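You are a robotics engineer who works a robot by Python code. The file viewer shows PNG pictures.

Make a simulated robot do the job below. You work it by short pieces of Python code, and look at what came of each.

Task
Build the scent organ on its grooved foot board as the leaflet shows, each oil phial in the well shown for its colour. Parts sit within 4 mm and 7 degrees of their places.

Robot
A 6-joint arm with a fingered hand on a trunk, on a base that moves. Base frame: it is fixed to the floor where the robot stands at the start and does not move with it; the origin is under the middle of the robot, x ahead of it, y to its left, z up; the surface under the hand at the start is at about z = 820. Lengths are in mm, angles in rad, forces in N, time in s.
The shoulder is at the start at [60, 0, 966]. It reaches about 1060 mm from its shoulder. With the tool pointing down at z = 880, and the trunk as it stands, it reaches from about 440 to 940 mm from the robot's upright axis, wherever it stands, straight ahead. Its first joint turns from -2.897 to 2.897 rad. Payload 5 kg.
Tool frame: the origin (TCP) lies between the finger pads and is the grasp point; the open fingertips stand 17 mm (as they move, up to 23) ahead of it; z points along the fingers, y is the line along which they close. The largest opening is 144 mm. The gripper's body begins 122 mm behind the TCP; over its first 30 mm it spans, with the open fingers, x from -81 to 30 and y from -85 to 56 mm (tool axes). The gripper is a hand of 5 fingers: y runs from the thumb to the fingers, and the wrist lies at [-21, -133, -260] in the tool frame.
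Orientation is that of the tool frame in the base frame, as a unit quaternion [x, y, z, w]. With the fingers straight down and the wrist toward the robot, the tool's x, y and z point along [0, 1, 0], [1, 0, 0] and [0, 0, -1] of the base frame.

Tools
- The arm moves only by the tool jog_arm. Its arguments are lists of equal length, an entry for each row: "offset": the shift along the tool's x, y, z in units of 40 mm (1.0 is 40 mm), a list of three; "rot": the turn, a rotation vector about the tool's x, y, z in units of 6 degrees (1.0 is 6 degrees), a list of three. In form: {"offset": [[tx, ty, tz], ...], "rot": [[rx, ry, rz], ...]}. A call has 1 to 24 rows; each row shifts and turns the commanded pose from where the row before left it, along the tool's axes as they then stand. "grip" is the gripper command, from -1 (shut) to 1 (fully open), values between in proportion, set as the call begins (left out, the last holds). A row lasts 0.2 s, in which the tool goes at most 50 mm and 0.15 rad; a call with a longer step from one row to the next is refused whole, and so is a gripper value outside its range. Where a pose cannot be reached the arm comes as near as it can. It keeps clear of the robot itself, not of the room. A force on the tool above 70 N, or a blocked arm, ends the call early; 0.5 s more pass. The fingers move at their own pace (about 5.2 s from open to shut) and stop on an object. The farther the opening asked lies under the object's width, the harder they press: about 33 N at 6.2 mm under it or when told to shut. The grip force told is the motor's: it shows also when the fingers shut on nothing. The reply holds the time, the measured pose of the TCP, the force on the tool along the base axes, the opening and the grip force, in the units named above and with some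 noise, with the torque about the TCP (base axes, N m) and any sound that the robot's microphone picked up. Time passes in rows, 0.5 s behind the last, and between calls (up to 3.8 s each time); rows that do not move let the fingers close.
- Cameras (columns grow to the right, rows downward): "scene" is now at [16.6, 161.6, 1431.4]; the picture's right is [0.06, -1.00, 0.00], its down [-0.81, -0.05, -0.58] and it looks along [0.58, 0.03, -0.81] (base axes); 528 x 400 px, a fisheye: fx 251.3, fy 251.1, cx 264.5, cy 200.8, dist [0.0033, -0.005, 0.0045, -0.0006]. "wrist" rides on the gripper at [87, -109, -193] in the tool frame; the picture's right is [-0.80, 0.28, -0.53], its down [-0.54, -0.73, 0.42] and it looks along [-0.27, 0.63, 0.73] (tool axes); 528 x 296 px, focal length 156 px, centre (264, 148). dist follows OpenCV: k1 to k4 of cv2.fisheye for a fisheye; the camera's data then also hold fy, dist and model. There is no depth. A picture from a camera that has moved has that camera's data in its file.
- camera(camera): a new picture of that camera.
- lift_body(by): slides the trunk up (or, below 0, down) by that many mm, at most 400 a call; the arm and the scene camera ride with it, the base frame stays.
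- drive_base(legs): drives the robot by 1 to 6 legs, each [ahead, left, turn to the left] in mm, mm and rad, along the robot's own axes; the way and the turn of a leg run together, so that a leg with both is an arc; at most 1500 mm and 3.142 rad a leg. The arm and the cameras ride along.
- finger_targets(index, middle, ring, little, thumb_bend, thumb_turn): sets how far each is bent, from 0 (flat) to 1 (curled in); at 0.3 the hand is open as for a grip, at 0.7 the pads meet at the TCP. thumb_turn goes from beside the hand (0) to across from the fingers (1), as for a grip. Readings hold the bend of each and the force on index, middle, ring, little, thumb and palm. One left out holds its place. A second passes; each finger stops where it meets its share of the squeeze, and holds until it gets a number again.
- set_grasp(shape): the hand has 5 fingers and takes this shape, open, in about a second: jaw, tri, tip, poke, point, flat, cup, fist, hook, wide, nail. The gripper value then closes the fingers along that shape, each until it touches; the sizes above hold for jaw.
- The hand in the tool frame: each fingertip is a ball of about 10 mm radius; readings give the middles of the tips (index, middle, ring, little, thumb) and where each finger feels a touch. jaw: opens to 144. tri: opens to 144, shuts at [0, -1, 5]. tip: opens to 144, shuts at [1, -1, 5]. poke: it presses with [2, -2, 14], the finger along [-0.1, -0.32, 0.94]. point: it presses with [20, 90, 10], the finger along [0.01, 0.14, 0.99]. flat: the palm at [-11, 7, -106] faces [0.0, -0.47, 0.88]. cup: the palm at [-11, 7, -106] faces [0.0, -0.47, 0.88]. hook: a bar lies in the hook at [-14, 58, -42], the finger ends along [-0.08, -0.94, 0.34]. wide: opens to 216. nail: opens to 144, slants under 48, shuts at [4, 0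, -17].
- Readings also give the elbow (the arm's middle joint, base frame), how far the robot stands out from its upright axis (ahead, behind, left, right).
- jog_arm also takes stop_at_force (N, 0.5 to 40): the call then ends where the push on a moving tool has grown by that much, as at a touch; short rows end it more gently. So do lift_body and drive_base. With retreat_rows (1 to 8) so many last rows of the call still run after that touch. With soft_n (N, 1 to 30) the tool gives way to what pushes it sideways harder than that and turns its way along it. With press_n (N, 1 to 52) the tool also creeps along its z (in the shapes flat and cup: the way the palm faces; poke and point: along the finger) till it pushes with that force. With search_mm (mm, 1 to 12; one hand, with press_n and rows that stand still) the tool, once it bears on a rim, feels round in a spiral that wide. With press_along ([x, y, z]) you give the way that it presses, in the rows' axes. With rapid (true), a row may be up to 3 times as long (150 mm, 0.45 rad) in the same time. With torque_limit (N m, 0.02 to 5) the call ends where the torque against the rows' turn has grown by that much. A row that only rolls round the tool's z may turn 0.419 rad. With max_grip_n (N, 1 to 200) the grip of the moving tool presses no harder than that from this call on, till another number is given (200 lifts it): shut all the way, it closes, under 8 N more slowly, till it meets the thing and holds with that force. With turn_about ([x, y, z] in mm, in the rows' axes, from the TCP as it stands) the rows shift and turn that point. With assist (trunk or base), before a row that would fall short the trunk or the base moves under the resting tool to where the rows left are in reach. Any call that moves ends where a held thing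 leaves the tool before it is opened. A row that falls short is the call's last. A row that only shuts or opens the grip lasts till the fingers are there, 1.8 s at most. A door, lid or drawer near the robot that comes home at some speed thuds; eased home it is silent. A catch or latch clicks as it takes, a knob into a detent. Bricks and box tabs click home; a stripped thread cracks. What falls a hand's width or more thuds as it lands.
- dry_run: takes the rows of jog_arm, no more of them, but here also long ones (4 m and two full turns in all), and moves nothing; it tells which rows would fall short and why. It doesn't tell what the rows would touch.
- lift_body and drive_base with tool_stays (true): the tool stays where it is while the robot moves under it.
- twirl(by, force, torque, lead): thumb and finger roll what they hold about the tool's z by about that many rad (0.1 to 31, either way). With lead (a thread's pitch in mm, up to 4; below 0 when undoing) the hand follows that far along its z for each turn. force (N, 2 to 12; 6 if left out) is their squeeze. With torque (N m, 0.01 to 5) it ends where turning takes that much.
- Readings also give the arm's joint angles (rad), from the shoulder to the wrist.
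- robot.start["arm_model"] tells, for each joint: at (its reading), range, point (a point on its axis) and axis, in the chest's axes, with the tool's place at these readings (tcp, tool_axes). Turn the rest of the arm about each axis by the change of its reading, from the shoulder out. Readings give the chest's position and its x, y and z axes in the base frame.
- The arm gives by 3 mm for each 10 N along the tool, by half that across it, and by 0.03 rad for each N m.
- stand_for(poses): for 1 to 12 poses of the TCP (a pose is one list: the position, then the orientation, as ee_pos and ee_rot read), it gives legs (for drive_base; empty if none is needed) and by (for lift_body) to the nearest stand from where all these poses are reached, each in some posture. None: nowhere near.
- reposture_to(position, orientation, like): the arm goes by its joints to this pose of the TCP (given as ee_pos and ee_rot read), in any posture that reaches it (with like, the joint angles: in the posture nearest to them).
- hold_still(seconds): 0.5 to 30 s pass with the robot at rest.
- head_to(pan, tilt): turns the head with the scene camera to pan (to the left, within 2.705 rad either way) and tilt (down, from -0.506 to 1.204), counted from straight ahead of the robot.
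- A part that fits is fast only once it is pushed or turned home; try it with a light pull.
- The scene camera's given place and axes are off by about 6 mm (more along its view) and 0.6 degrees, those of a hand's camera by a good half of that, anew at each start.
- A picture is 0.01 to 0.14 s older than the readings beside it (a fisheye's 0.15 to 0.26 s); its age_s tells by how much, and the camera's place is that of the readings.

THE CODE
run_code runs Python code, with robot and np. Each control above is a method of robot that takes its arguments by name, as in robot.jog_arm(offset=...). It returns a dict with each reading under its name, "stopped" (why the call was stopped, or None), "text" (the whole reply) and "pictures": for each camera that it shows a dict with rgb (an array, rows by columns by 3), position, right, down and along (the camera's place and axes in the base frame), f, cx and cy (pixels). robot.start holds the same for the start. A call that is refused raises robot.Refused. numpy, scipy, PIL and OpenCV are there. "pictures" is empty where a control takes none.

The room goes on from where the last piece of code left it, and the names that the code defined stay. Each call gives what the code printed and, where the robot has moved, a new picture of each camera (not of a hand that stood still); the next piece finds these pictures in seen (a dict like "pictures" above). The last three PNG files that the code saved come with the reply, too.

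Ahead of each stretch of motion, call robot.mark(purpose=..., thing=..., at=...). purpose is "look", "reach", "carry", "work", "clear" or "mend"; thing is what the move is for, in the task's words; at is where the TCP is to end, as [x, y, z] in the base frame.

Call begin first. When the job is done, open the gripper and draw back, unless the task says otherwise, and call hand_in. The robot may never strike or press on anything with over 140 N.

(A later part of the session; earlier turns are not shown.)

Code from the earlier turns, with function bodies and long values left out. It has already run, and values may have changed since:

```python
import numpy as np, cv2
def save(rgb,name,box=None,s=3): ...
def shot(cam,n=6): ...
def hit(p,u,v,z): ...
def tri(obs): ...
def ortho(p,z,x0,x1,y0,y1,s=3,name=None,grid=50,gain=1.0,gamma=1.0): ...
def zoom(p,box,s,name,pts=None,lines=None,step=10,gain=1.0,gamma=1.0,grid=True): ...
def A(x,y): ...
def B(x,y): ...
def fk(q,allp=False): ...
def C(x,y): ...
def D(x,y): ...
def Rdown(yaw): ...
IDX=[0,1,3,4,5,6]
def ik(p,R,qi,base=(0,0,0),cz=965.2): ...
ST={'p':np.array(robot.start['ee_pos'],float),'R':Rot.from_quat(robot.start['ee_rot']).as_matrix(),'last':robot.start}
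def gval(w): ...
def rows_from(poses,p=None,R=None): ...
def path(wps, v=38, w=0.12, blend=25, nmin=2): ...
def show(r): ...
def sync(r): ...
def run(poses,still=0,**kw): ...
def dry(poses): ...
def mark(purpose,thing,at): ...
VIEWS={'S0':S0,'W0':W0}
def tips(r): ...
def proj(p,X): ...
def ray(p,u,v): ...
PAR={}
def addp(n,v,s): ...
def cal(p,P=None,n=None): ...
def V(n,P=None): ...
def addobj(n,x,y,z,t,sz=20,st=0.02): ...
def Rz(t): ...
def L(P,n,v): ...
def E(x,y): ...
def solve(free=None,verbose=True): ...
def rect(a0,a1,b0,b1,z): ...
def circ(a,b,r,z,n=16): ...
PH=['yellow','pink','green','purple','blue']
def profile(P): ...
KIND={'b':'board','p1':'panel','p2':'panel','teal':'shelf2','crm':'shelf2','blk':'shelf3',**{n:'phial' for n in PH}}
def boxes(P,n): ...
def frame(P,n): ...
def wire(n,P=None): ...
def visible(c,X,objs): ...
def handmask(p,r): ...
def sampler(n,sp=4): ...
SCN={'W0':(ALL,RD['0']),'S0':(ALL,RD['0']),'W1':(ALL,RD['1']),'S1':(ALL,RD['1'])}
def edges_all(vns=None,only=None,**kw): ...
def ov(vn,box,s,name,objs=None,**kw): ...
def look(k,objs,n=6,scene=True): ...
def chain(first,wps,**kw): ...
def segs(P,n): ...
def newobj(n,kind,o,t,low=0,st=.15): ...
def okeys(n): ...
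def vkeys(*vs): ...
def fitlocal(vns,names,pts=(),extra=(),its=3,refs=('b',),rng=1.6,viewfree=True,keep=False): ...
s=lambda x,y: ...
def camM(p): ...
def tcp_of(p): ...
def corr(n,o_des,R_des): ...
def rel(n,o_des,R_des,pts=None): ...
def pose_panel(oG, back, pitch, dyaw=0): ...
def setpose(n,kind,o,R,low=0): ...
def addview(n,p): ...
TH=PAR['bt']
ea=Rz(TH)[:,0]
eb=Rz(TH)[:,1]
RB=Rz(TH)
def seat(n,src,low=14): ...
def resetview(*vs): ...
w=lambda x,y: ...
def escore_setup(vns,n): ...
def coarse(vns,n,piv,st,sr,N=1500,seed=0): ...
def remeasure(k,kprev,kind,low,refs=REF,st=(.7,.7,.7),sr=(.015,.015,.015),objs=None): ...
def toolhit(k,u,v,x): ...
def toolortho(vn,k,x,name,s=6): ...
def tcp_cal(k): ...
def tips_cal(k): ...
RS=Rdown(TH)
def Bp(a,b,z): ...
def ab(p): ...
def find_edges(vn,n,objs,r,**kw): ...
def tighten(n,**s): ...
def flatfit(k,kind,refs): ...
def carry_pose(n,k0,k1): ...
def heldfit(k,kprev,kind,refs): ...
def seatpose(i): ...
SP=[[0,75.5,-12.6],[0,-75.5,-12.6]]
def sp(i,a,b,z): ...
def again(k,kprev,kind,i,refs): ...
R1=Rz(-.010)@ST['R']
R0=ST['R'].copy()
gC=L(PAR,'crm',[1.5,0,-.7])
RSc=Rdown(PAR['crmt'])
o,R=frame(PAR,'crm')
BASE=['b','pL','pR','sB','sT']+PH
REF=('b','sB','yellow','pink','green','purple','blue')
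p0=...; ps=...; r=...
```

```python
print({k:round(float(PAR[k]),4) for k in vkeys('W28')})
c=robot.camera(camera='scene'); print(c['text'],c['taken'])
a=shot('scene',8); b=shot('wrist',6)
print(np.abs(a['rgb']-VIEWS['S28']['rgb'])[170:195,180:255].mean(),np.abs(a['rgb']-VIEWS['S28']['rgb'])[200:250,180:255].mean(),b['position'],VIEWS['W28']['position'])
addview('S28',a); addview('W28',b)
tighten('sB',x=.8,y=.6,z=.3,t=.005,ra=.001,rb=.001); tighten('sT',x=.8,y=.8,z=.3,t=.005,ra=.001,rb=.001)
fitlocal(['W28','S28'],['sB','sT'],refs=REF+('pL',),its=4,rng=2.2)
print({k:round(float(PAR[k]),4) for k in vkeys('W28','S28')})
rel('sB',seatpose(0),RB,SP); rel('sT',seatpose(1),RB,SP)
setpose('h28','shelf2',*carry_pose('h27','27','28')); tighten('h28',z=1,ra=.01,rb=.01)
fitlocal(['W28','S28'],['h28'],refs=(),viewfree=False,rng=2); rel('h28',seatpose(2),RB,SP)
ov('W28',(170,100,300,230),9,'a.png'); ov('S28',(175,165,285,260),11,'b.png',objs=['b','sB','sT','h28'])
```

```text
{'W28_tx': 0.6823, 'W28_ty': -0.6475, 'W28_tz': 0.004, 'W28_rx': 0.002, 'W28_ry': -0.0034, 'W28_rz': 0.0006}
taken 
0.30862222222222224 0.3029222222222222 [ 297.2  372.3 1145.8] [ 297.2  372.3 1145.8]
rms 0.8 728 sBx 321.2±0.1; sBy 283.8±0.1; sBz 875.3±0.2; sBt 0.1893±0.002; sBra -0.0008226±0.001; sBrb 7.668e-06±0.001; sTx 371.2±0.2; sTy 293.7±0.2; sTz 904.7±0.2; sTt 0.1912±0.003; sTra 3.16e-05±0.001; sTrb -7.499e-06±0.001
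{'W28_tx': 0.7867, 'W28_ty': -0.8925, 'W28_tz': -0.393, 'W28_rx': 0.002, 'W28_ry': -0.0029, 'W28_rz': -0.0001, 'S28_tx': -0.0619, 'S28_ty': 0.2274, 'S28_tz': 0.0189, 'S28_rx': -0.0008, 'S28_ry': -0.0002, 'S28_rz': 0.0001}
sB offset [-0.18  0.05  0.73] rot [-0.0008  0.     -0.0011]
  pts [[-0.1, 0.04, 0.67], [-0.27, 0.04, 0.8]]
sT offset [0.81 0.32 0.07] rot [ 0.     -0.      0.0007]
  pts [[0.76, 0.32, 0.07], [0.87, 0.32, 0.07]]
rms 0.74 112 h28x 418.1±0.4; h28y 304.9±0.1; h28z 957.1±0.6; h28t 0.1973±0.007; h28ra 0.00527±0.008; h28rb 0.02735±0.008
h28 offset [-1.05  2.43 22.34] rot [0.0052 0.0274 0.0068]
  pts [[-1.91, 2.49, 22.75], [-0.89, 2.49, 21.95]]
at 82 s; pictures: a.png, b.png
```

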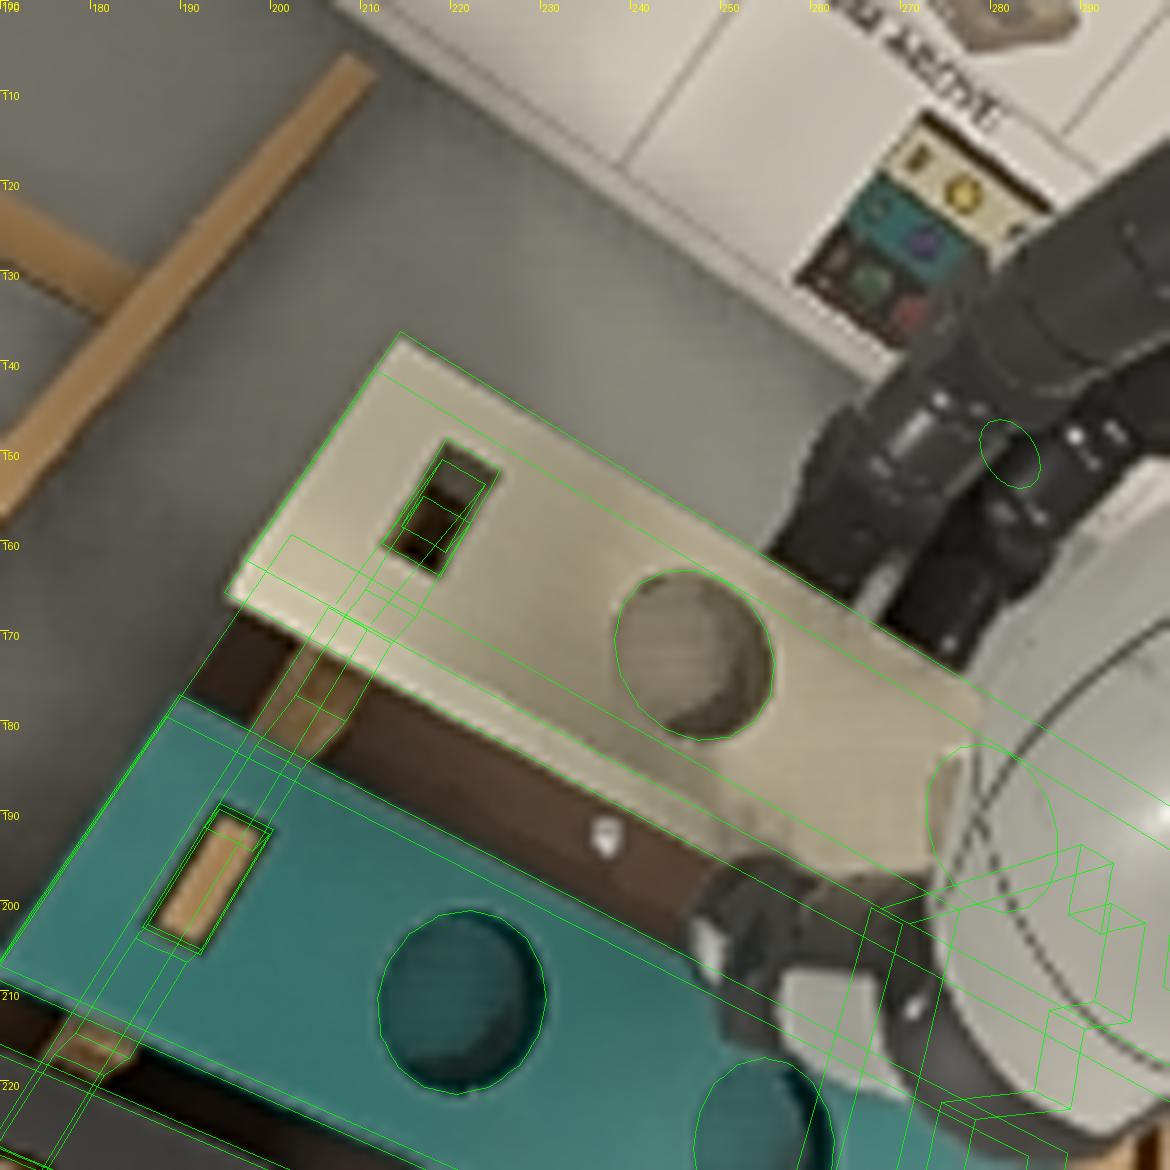

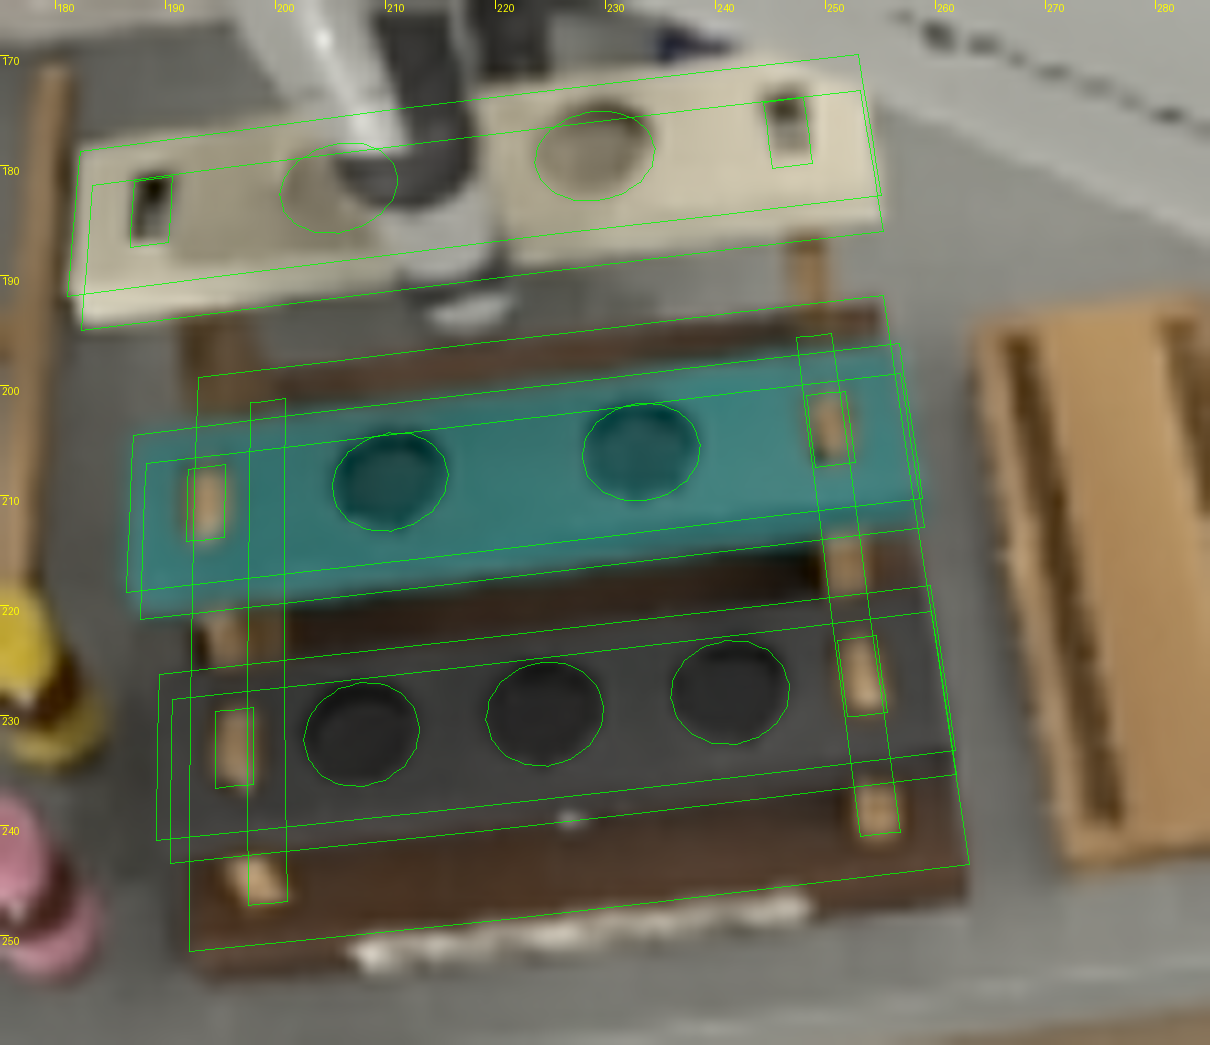

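```python
p0=ST['p']+ea*1.0-eb*2.0; R1=Rz(-.004)@ST['R']
r=run([(p0-[0,0,h],R1) for h in (1.5,4,6,8,10,13,16,19,21,23,25,27)],stop_at_force=3.5)
REF=REF+('sT',)
again('29','27','shelf2',2,REF)
addview('S29',shot('scene',8)); SCN['S29']=SCN['W29']
ov('S29',(175,165,285,260),11,'b.png',objs=['h29'])
```

```text
t 85.0 stop stopped in row 11: the force on the tool changed by as much as was asked; the commanded pose now lies on the row's line, as far along as the tool got pos [423.0, 302.6, 932.9] yaw 0.1713 z [-0.0013 -0.0015 -1.    ] F [-0.9, 0.6, -0.3] T [0.02, -0.03, -0.05] w 38.3 gf 20.1 ff [10.7, 7.6, 0.1, 0.0, 18.6, 0.0]
    {'touch': [[11.6, 20.1, 6.0], [-13.1, 19.8, 5.1], None, None, [0.4, -23.0, 4.5]], "joints allow a turn about the tool's z of": [3.316, -0.349], 'stopped in row 11': "the force on the tool changed by as much as was asked; the commanded pose now lies on the row's line, as far along as the tool got"}
rms 0.85 273 
coarse h29 [ 0.314 -0.16   0.12   0.001  0.001  0.016] 297 283
rms 0.51 63 h29x 420.6±0.3; h29y 302±0.2; h29z 935.1±0.4; h29t 0.1941±0.006; h29ra -0.003079±0.006; h29rb 0.01099±0.009
h29 offset [ 0.06 -0.25  0.12] rot [0.0008 0.0071 0.0083]
h29 offset [ 0.81 -0.93  0.37] rot [-0.0031  0.011   0.0037]
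  pts [[0.39, -0.97, 0.14], [0.95, -0.97, 0.61]]
at 85 s; pictures: scene, wrist, a.png, b.png
```

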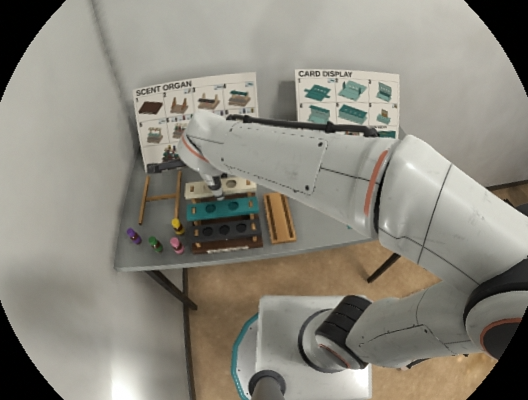

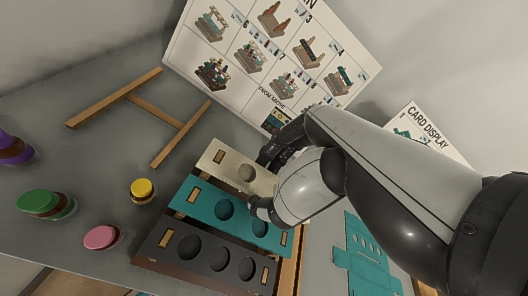

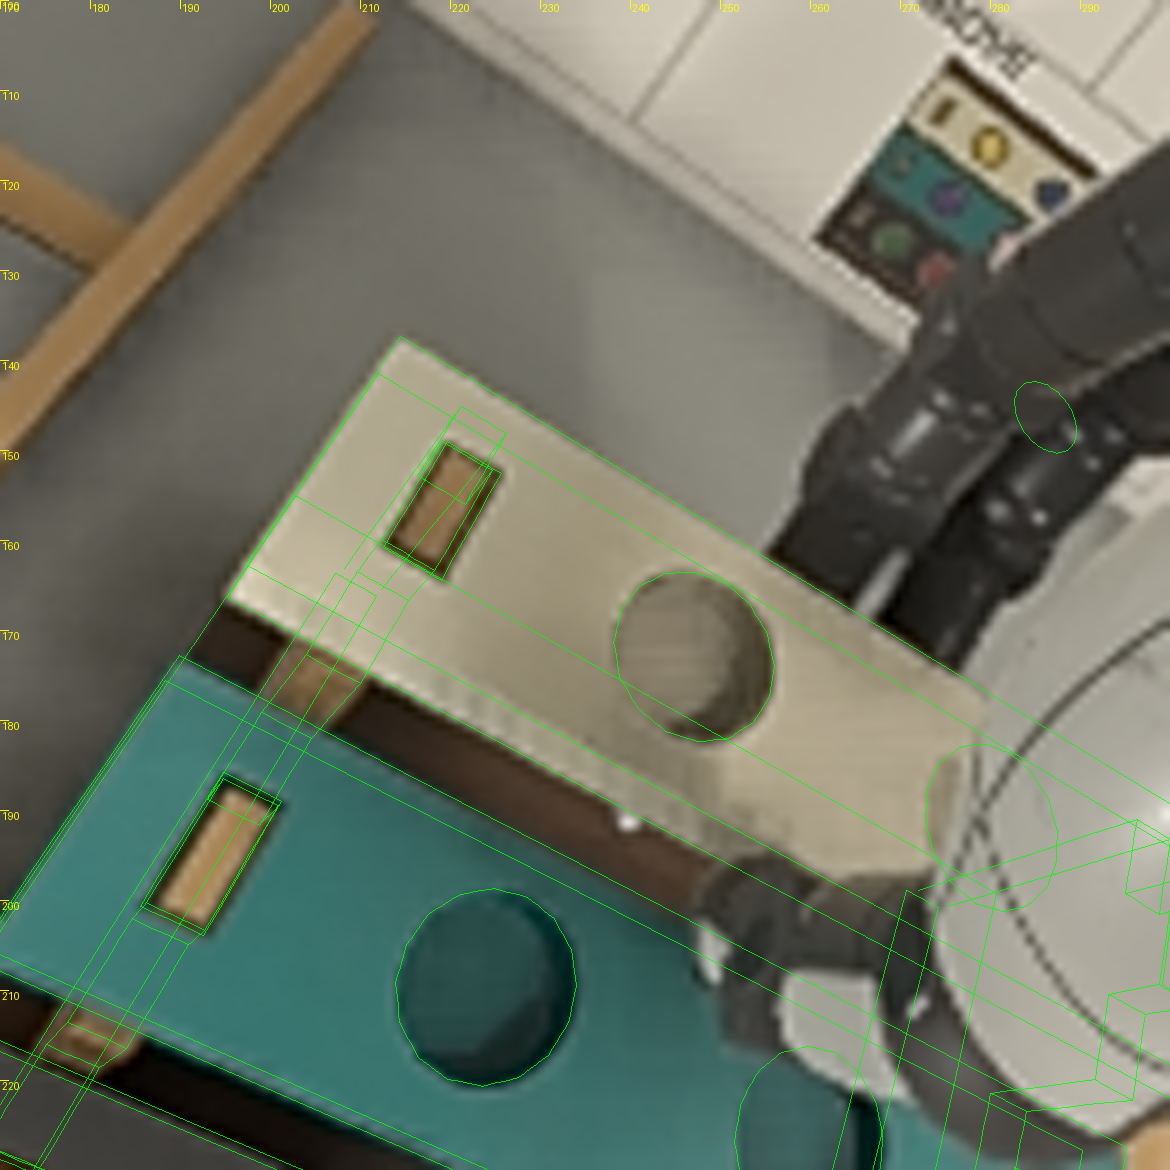

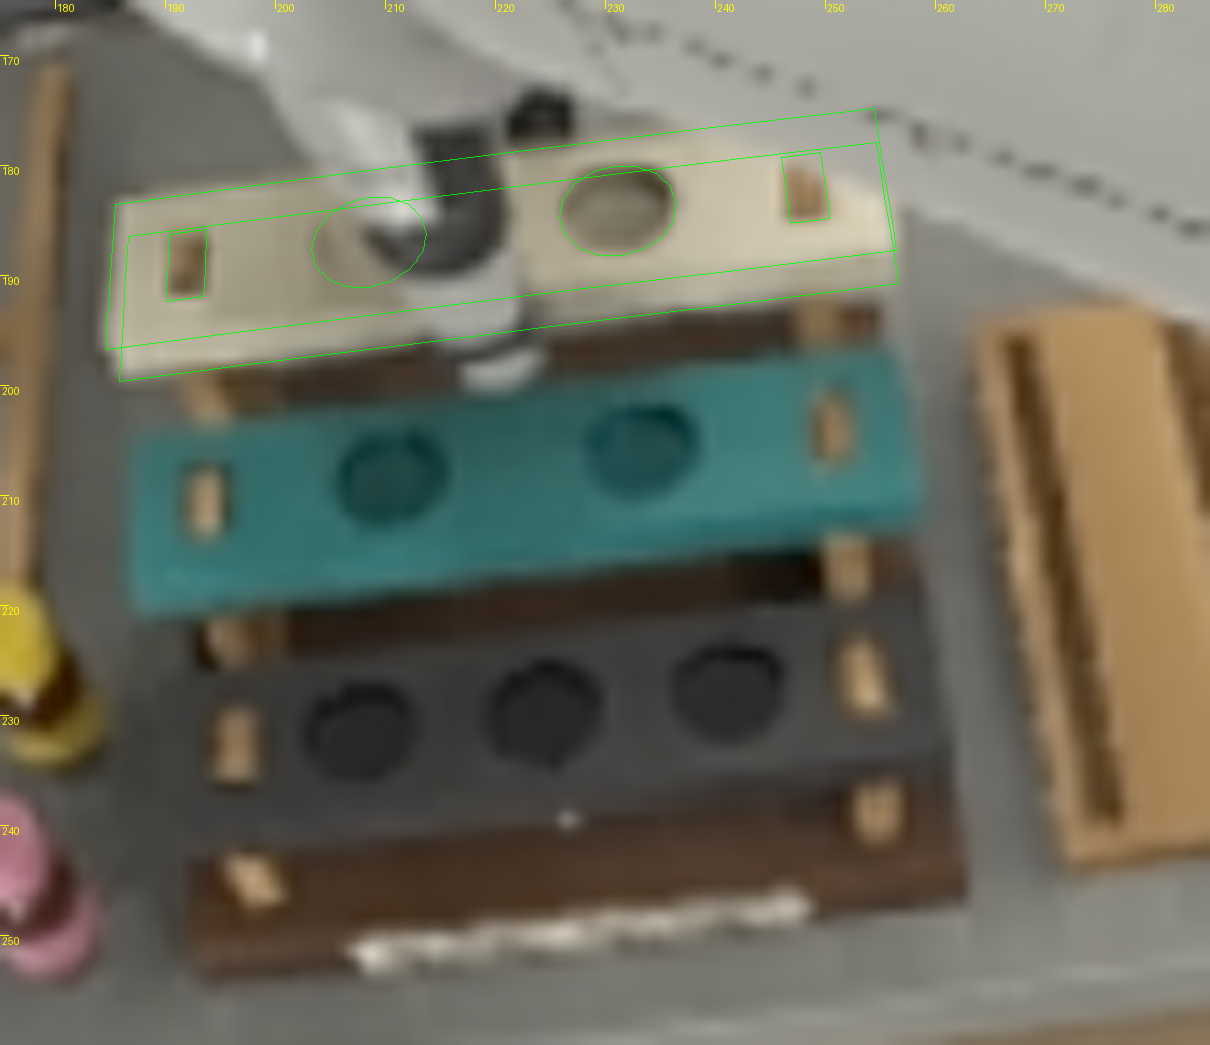

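```python
zoom(V('S13'),(385,140,475,235),12,'a.png',gamma=.9)
zoom(V('S17'),(290,65,420,175),10,'b.png',gamma=.9,grid=False)
def rings(x,y,ztop,spec):
    t=np.linspace(0,2*np.pi,25); return [np.stack([x+r*np.cos(t),y+r*np.sin(t),ztop+z+0*t],1) for r,z in spec]
spec=[(10.4,0),(10.4,-18),(13,-33),(13,-60)]
zoom(V('W19'),(50,25,215,175),9,'c.png',lines=sum([rings(PAR[n+'x'],PAR[n+'y'],PAR['cz'],spec) for n in ('green','yellow','pink')],[]),grid=False,gain=1.3,gamma=.8)
```

```text
at 85 s; pictures: a.png, b.png, c.png
```

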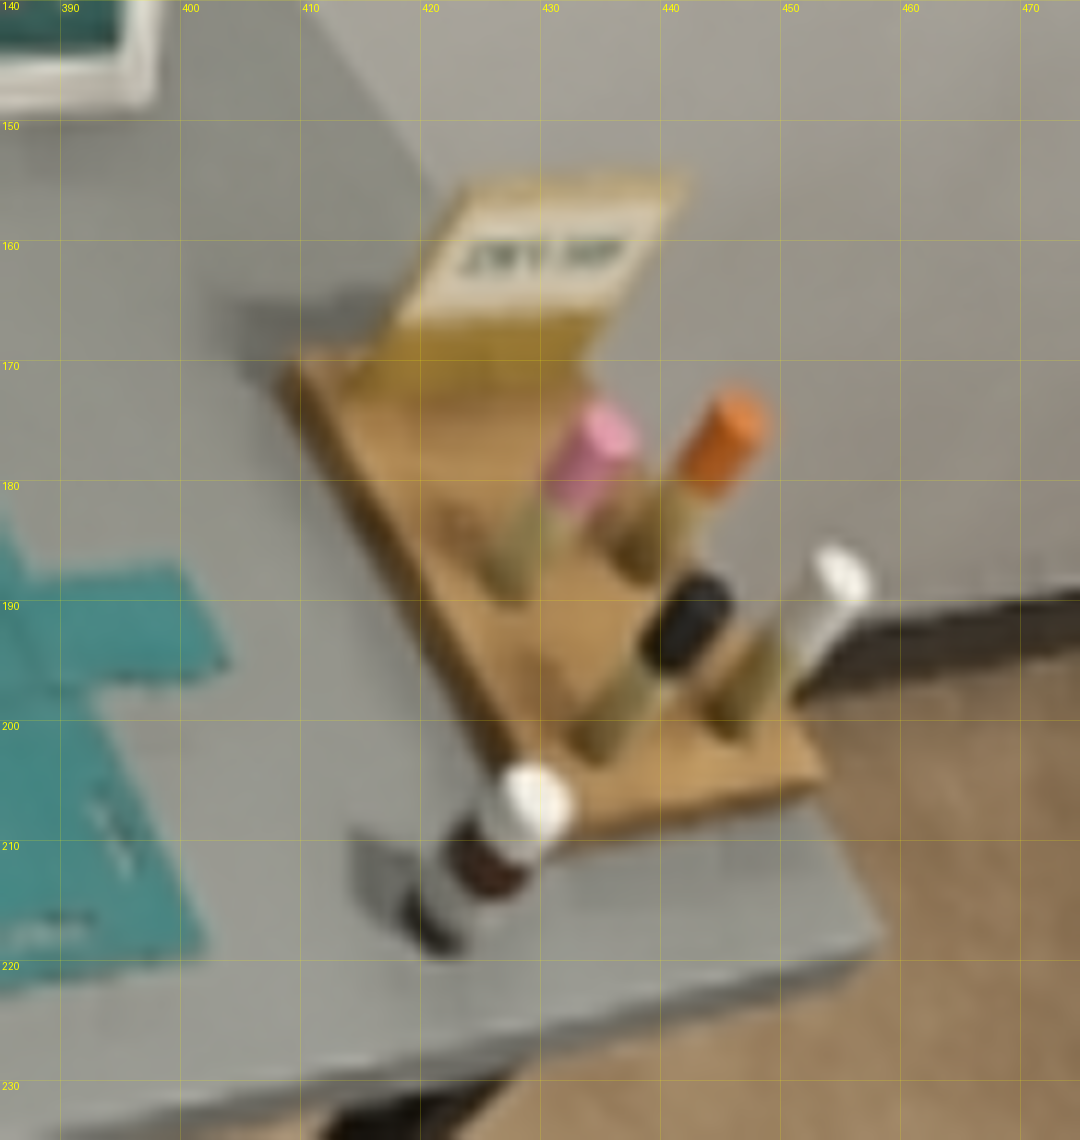

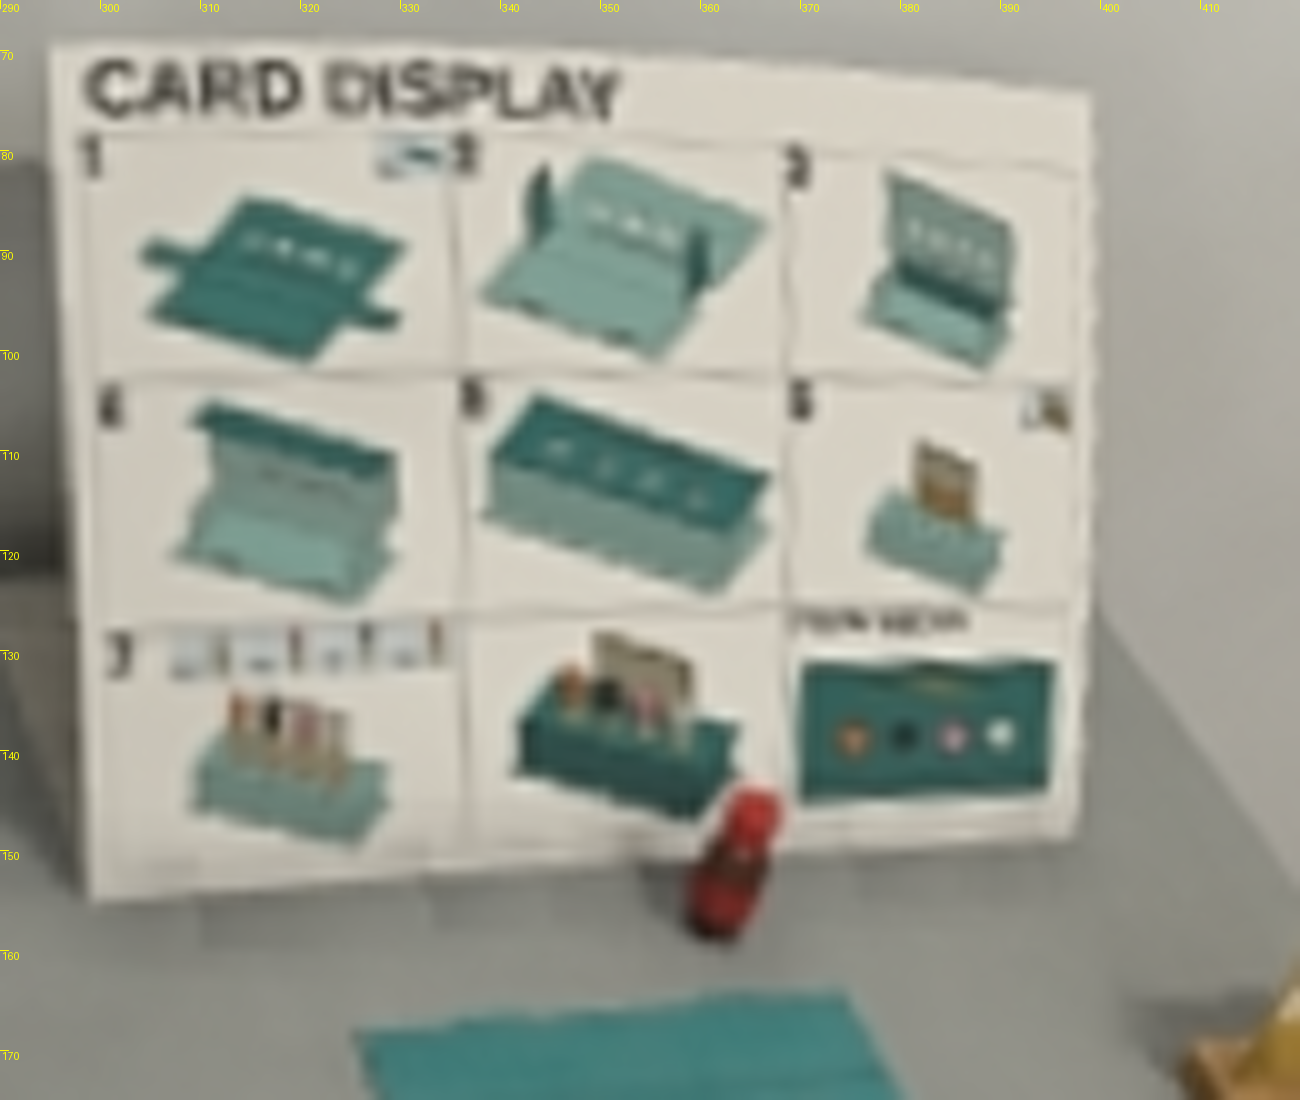

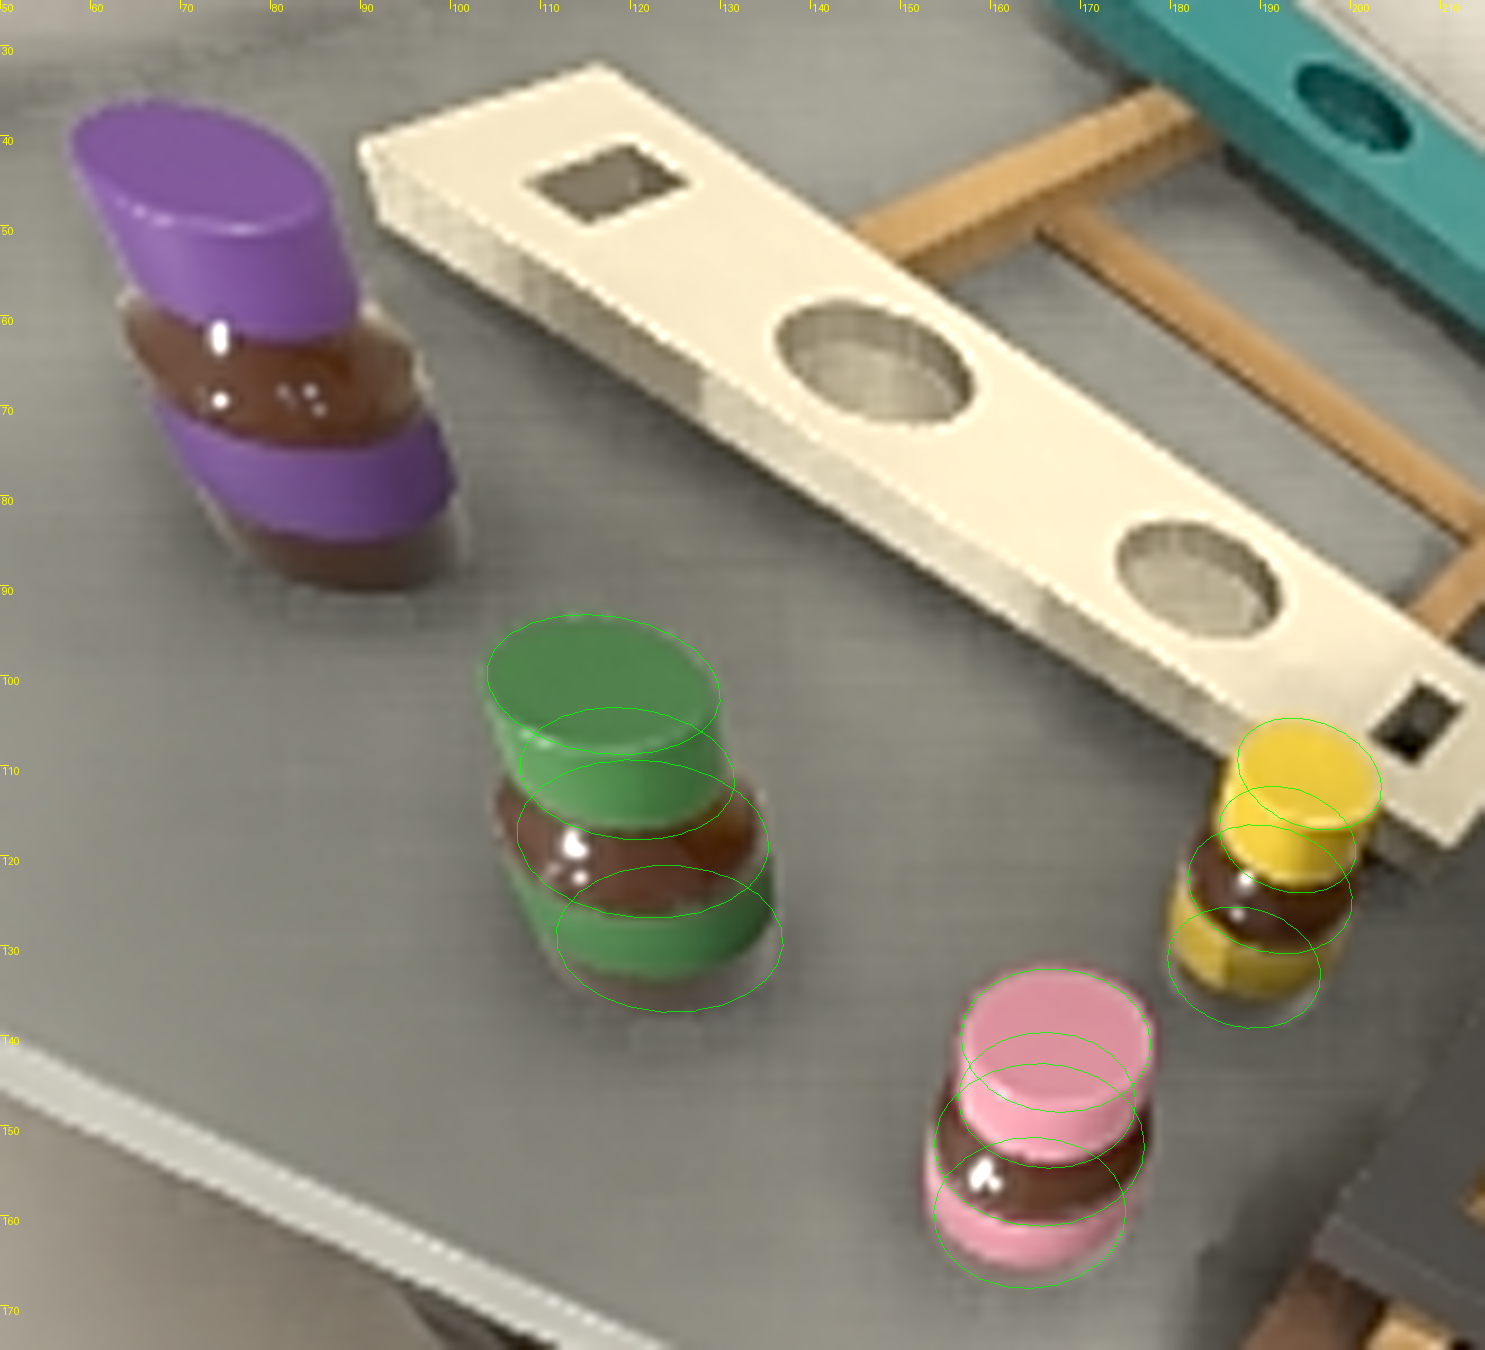

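```python
s13=V('S13'); f=lambda x,y:(385+x/12,140+y/12)
Xw=hit(s13,*f(538,801),PAR['cz']); print('white',Xw,ab(Xw), hit(s13,*f(437,922),823))
Xr=hit(V('S17'),290+755/10,65+806/10,PAR['cz']); print('red',Xr,ab(Xr),hit(V('S17'),290+712/10,65+922/10,823))
print('tri white',tri([(s13,*f(437,922)),(V('W0'),230+1005/7,170+845/7)]))
for nm,b_,t_ in (('blk',(597,738),(707,600)),('wht',(727,715),(843,575)),('pnk',(505,578),(610,428))):
    for zb in (835,845):
        B_=hit(s13,*f(*b_),zb); zs=np.arange(860,960.); k=np.argmin([np.linalg.norm(proj(s13,np.r_[B_[:2],z])-f(*t_)) for z in zs]); print(nm,zb,(B_-Xw)[:2].round(),zs[k])
print('blk top',tri([(s13,*f(707,600)),(V('W0'),230+1250/7,170+810/7)]))
print('block corner',tri([(s13,*f(300,358)),(V('W0'),230+982/7,170+445/7)]))
print('leaflet2',[ (ab(hit(V('S17'),290+x/10,65+y/10,822))-ab(Xr)).round() for x,y in((92,902),(1075,835))])
for n in PH: print(n,ab(frame(PAR,n)[0]))
qn=np.array(r['joint angles'])
def qpath(ps,q):
    out=[]
    for p,R in ps:
        q,e=ik(p,R,q); out.append(np.r_[q[IDX],e])
    return np.array(out),q
def sim(p,y,wps,q):
    s=dict(ST); ST['p'],ST['R']=np.array(p,float),Rdown(y); ps=path([(a,Rdown(b)) for a,b in wps]); ST.update(s)
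    Q,q=qpath(ps,q); print(len(ps),'min',Q.min(0).round(2),'max',Q.max(0).round(2),'step',np.abs(np.diff(Q,axis=0)).max(0).round(2)); return q
up=lambda X,z:np.r_[X[:2],z]
q=sim(ST['p'],TH,[(up(ST['p'],985),TH),(up(Xw,975),-1.4),(up(Xw,877),-1.4)],qn); print(q.round(2))
q=sim(up(Xw,877),-1.4,[(up(Xw,1000),-1.4),(Bp(-52,-44,1000),TH),(Bp(-50,-44,923),TH)],q); print(q.round(2))
q=sim(Bp(-50,-44,923),TH,[(Bp(-50,-44,985),TH),(up(Xr,960),TH),(up(Xr,877),TH)],q); print(q.round(2))
```

```text
white [ 417.77704822 -337.42966366  879.79849315] [ -73.2 -628.2  879.8] [ 415.76961849 -335.5675074   823.        ]
red [ 671.39605838 -161.63130198  879.79849315] [ 209.1 -503.6  879.8] [ 669.17345511 -160.80227069  823.        ]
tri white (array([ 417.9, -338.3,  819.4]), [array([-0.02,  0.06]), array([ 0.05, -0.04])])
blk 835 [ 55. -72.] 901.0
blk 845 [ 48. -63.] 910.0
wht 835 [  66. -131.] 904.0
wht 845 [  59. -120.] 913.0
pnk 835 [114. -59.] 905.0
pnk 845 [105. -50.] 913.0
blk top (array([ 462.9, -398.1,  909.2]), [array([-0.26,  0.81]), array([ 0.68, -0.47])])
block corner (array([ 615.9, -350.4,  830.6]), [array([-0.2,  0.7]), array([ 0.51, -0.39])])
leaflet2 [array([ 33., 233., -58.]), array([  35., -190.,  -58.])]
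yellow [-11.4 134.5 879.8]
pink [-70.1 134.4 879.8]
green [-58.9 198.9 879.8]
purple [-25.8 273.1 879.8]
blue [195.5 -53.3 879.8]
23 min [-0.83 -0.6   2.09 -0.97  0.8   0.66  0.  ] max [ 0.59 -0.09  2.36 -0.77  1.14  1.13  0.  ] step [0.11 0.08 0.06 0.03 0.09 0.11 0.  ]
[ 0.59 -0.09  0.    2.21 -0.97  0.8   1.13]
23 min [-0.94 -0.82  2.03 -0.95  0.83  0.47  0.  ] max [ 0.59 -0.11  2.48 -0.75  1.29  1.08  0.  ] step [0.14 0.09 0.07 0.03 0.09 0.11 0.  ]
[-0.94 -0.57  0.    2.48 -0.85  0.95  0.82]
20 min [-0.94 -0.62  1.65 -0.84  0.73 -1.2   0.  ] max [0.4  0.31 2.45 0.42 1.08 0.78 0.  ] step [0.16 0.09 0.1  0.13 0.08 0.18 0.  ]
[ 0.4   0.31  0.    1.74  0.42  0.73 -1.2 ]
at 85 s; pictures: none, as the robot has not moved
```

```python
for n,X in(('white',[417.8,-337.8]),('red',Xr)):
    addp(n+'x',X[0],30); addp(n+'y',X[1],30); KIND[n]='phial'; PH.append(n)
setpose('sC','shelf2',sp(2,.8,-.6,0),RB); tighten('sC',x=.8,y=.8,z=.3,t=.005,ra=.001,rb=.001)
BASE=['b','pL','pR','sB','sT','sC']+PH
p0=ST['p'].copy(); R0=ST['R'].copy(); Xw=frame(PAR,'white')[0]; RW=Rdown(-1.65)
pa=[(p0+[0,0,h],R0) for h in (7,20)]
ps=chain(pa,[(up(p0,985),R0),(up(Xw,965),Rdown(-1.6)),(up(Xw,912),RW)],v=44,w=.13,blend=30)
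print([tuple(ab(p).round().tolist()) for p,_ in ps]); d=dry(ps)
if 'every row is in reach' in d['text']:
    mark('clear','cream shelf',p0+[0,0,50])
    r=run([],still=1,grip=gval(56))
    r=run(ps[:4])
    mark('reach','white oil phial',up(Xw,877))
    r=run(ps[4:],still=1,grip=gval(32)); print(r['fingertips'])
    look('30',BASE)
    ov('W30',(130,60,400,296),5,'a.png',objs=['white'],pts=tips_cal('30')); ov('S30',(160,160,300,270),9,'b.png',objs=['sB','sT','sC'])
```

```text
[(53.0, -1.0, 940.0), (53.0, -1.0, 953.0), (53.0, -1.0, 970.0), (49.0, -19.0, 984.0), (41.0, -60.0, 983.0), (33.0, -102.0, 982.0), (24.0, -143.0, 980.0), (16.0, -184.0, 979.0), (8.0, -226.0, 978.0), (-0.0, -267.0, 976.0), (-9.0, -308.0, 975.0), (-17.0, -350.0, 974.0), (-26.0, -391.0, 973.0), (-34.0, -432.0, 971.0), (-42.0, -474.0, 970.0), (-50.0, -515.0, 969.0), (-59.0, -556.0, 967.0), (-67.0, -598.0, 966.0), (-73.0, -626.0, 952.0), (-73.0, -629.0, 926.0), (-73.0, -629.0, 912.0)]
21 would fall short: row 10, 11, 12 (row 10: the arm would meet the robot's body; short by 16.0 mm and 0.052 rad; another posture of the arm reaches the last pose; with assist the robot looks for a place from which the rows are in reach)
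fingertips at the last pose, as now bent (base frame): [[430.0, -365.0, 905.0], [406.0, -364.0, 906.0], [385.0, -329.0, 1004.0], [368.0, -326.0, 1012.0], [421.0, -305.0, 907.0]]
at 85 s; pictures: scene, wrist
```

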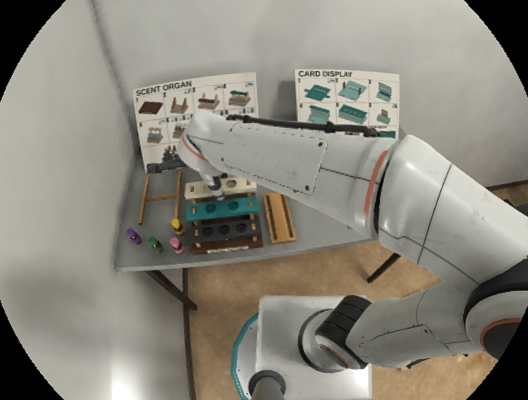

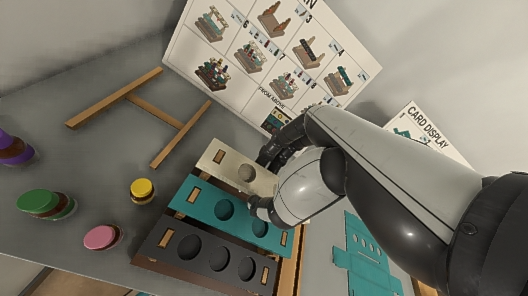

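```python
def arc(pA,yA,pB,yB,n=5,bulge=0):
    c=np.array([60,0.]); a=np.array(pA[:2])-c; b=np.array(pB[:2])-c; out=[]
    for t in np.linspace(0,1,n+1):
        rr_=np.linalg.norm(a)*(1-t)+np.linalg.norm(b)*t+bulge*4*t*(1-t); an=np.arctan2(a[1],a[0])*(1-t)+np.arctan2(b[1],b[0])*t
        out.append((np.r_[c+rr_*np.array([np.cos(an),np.sin(an)]),pA[2]*(1-t)+pB[2]*t],Rdown(yA*(1-t)+yB*t)))
    return out
def yawof(R): return float(np.arctan2(R[1,1],R[0,1]))
def ok(ps): return 'every row is in reach' in robot.dry_run(**dict(zip(('offset','rot'),rows_from(ps))))['text'] or not dry(ps)
ps=chain(pa,arc(up(p0,987),yawof(R0),up(Xw,965),-1.62,bulge=-15)+[(up(Xw,912),RW)],v=46,w=.135,blend=28)
print(len(ps),[tuple(ab(p).round().tolist()) for p,_ in ps])
if len(ps)<=23 and ok(ps):
    mark('clear','cream shelf',p0+[0,0,50])
    r=run([],still=1,grip=gval(56))
    mark('reach','white oil phial',up(Xw,877))
    r=run(ps,still=1); print(r['fingertips'])
    look('30',BASE)
    ov('W30',(130,60,400,296),5,'a.png',objs=['white'],pts=tips_cal('30')); ov('S30',(160,160,300,270),9,'b.png',objs=['sB','sT','sC'])
```

```text
21 [(53.0, -1.0, 940.0), (53.0, -1.0, 953.0), (53.0, -1.0, 971.0), (59.0, -20.0, 986.0), (73.0, -62.0, 985.0), (87.0, -105.0, 984.0), (96.0, -148.0, 982.0), (100.0, -193.0, 980.0), (102.0, -238.0, 979.0), (100.0, -282.0, 978.0), (92.0, -326.0, 976.0), (83.0, -370.0, 975.0), (70.0, -413.0, 973.0), (51.0, -454.0, 972.0), (32.0, -494.0, 970.0), (9.0, -532.0, 969.0), (-20.0, -566.0, 968.0), (-49.0, -601.0, 966.0), (-71.0, -626.0, 954.0), (-73.0, -629.0, 927.0), (-73.0, -629.0, 912.0)]
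t 86.5 stop None pos [422.1, 304.0, 930.8] yaw 0.1713 z [-0.0013 -0.0015 -1.    ] F [-0.6, -0.2, 0.9] T [0.02, -0.02, 0.0] w 55.7 gf 0.1 ff [0.0, 0.1, 0.1, 0.1, 0.0, 0.0]
    {'mean force': [0.41, 0.1, 0.47], "joints allow a turn about the tool's z of": [3.316, -0.349]}
t 92.0 stop None pos [418.5, -338.4, 913.1] yaw -1.6448 z [-2.e-03  1.e-04 -1.e+00] F [0.1, 0.2, 0.2] T [-0.01, 0.0, 0.02] w 55.7 gf 0.1 ff [0.0, 0.0, 0.0, 0.0, 0.0, 0.1]
    {"joints allow a turn about the tool's z of": [2.967, -0.698]}
[[13.2, 37.9, 5.7], [-11.8, 39.0, 5.4], [-35.3, -10.3, -79.0], [-50.4, -10.7, -87.6], [0.4, -38.7, 4.0]]
at 92 s; pictures: scene, wrist, a.png, b.png
```

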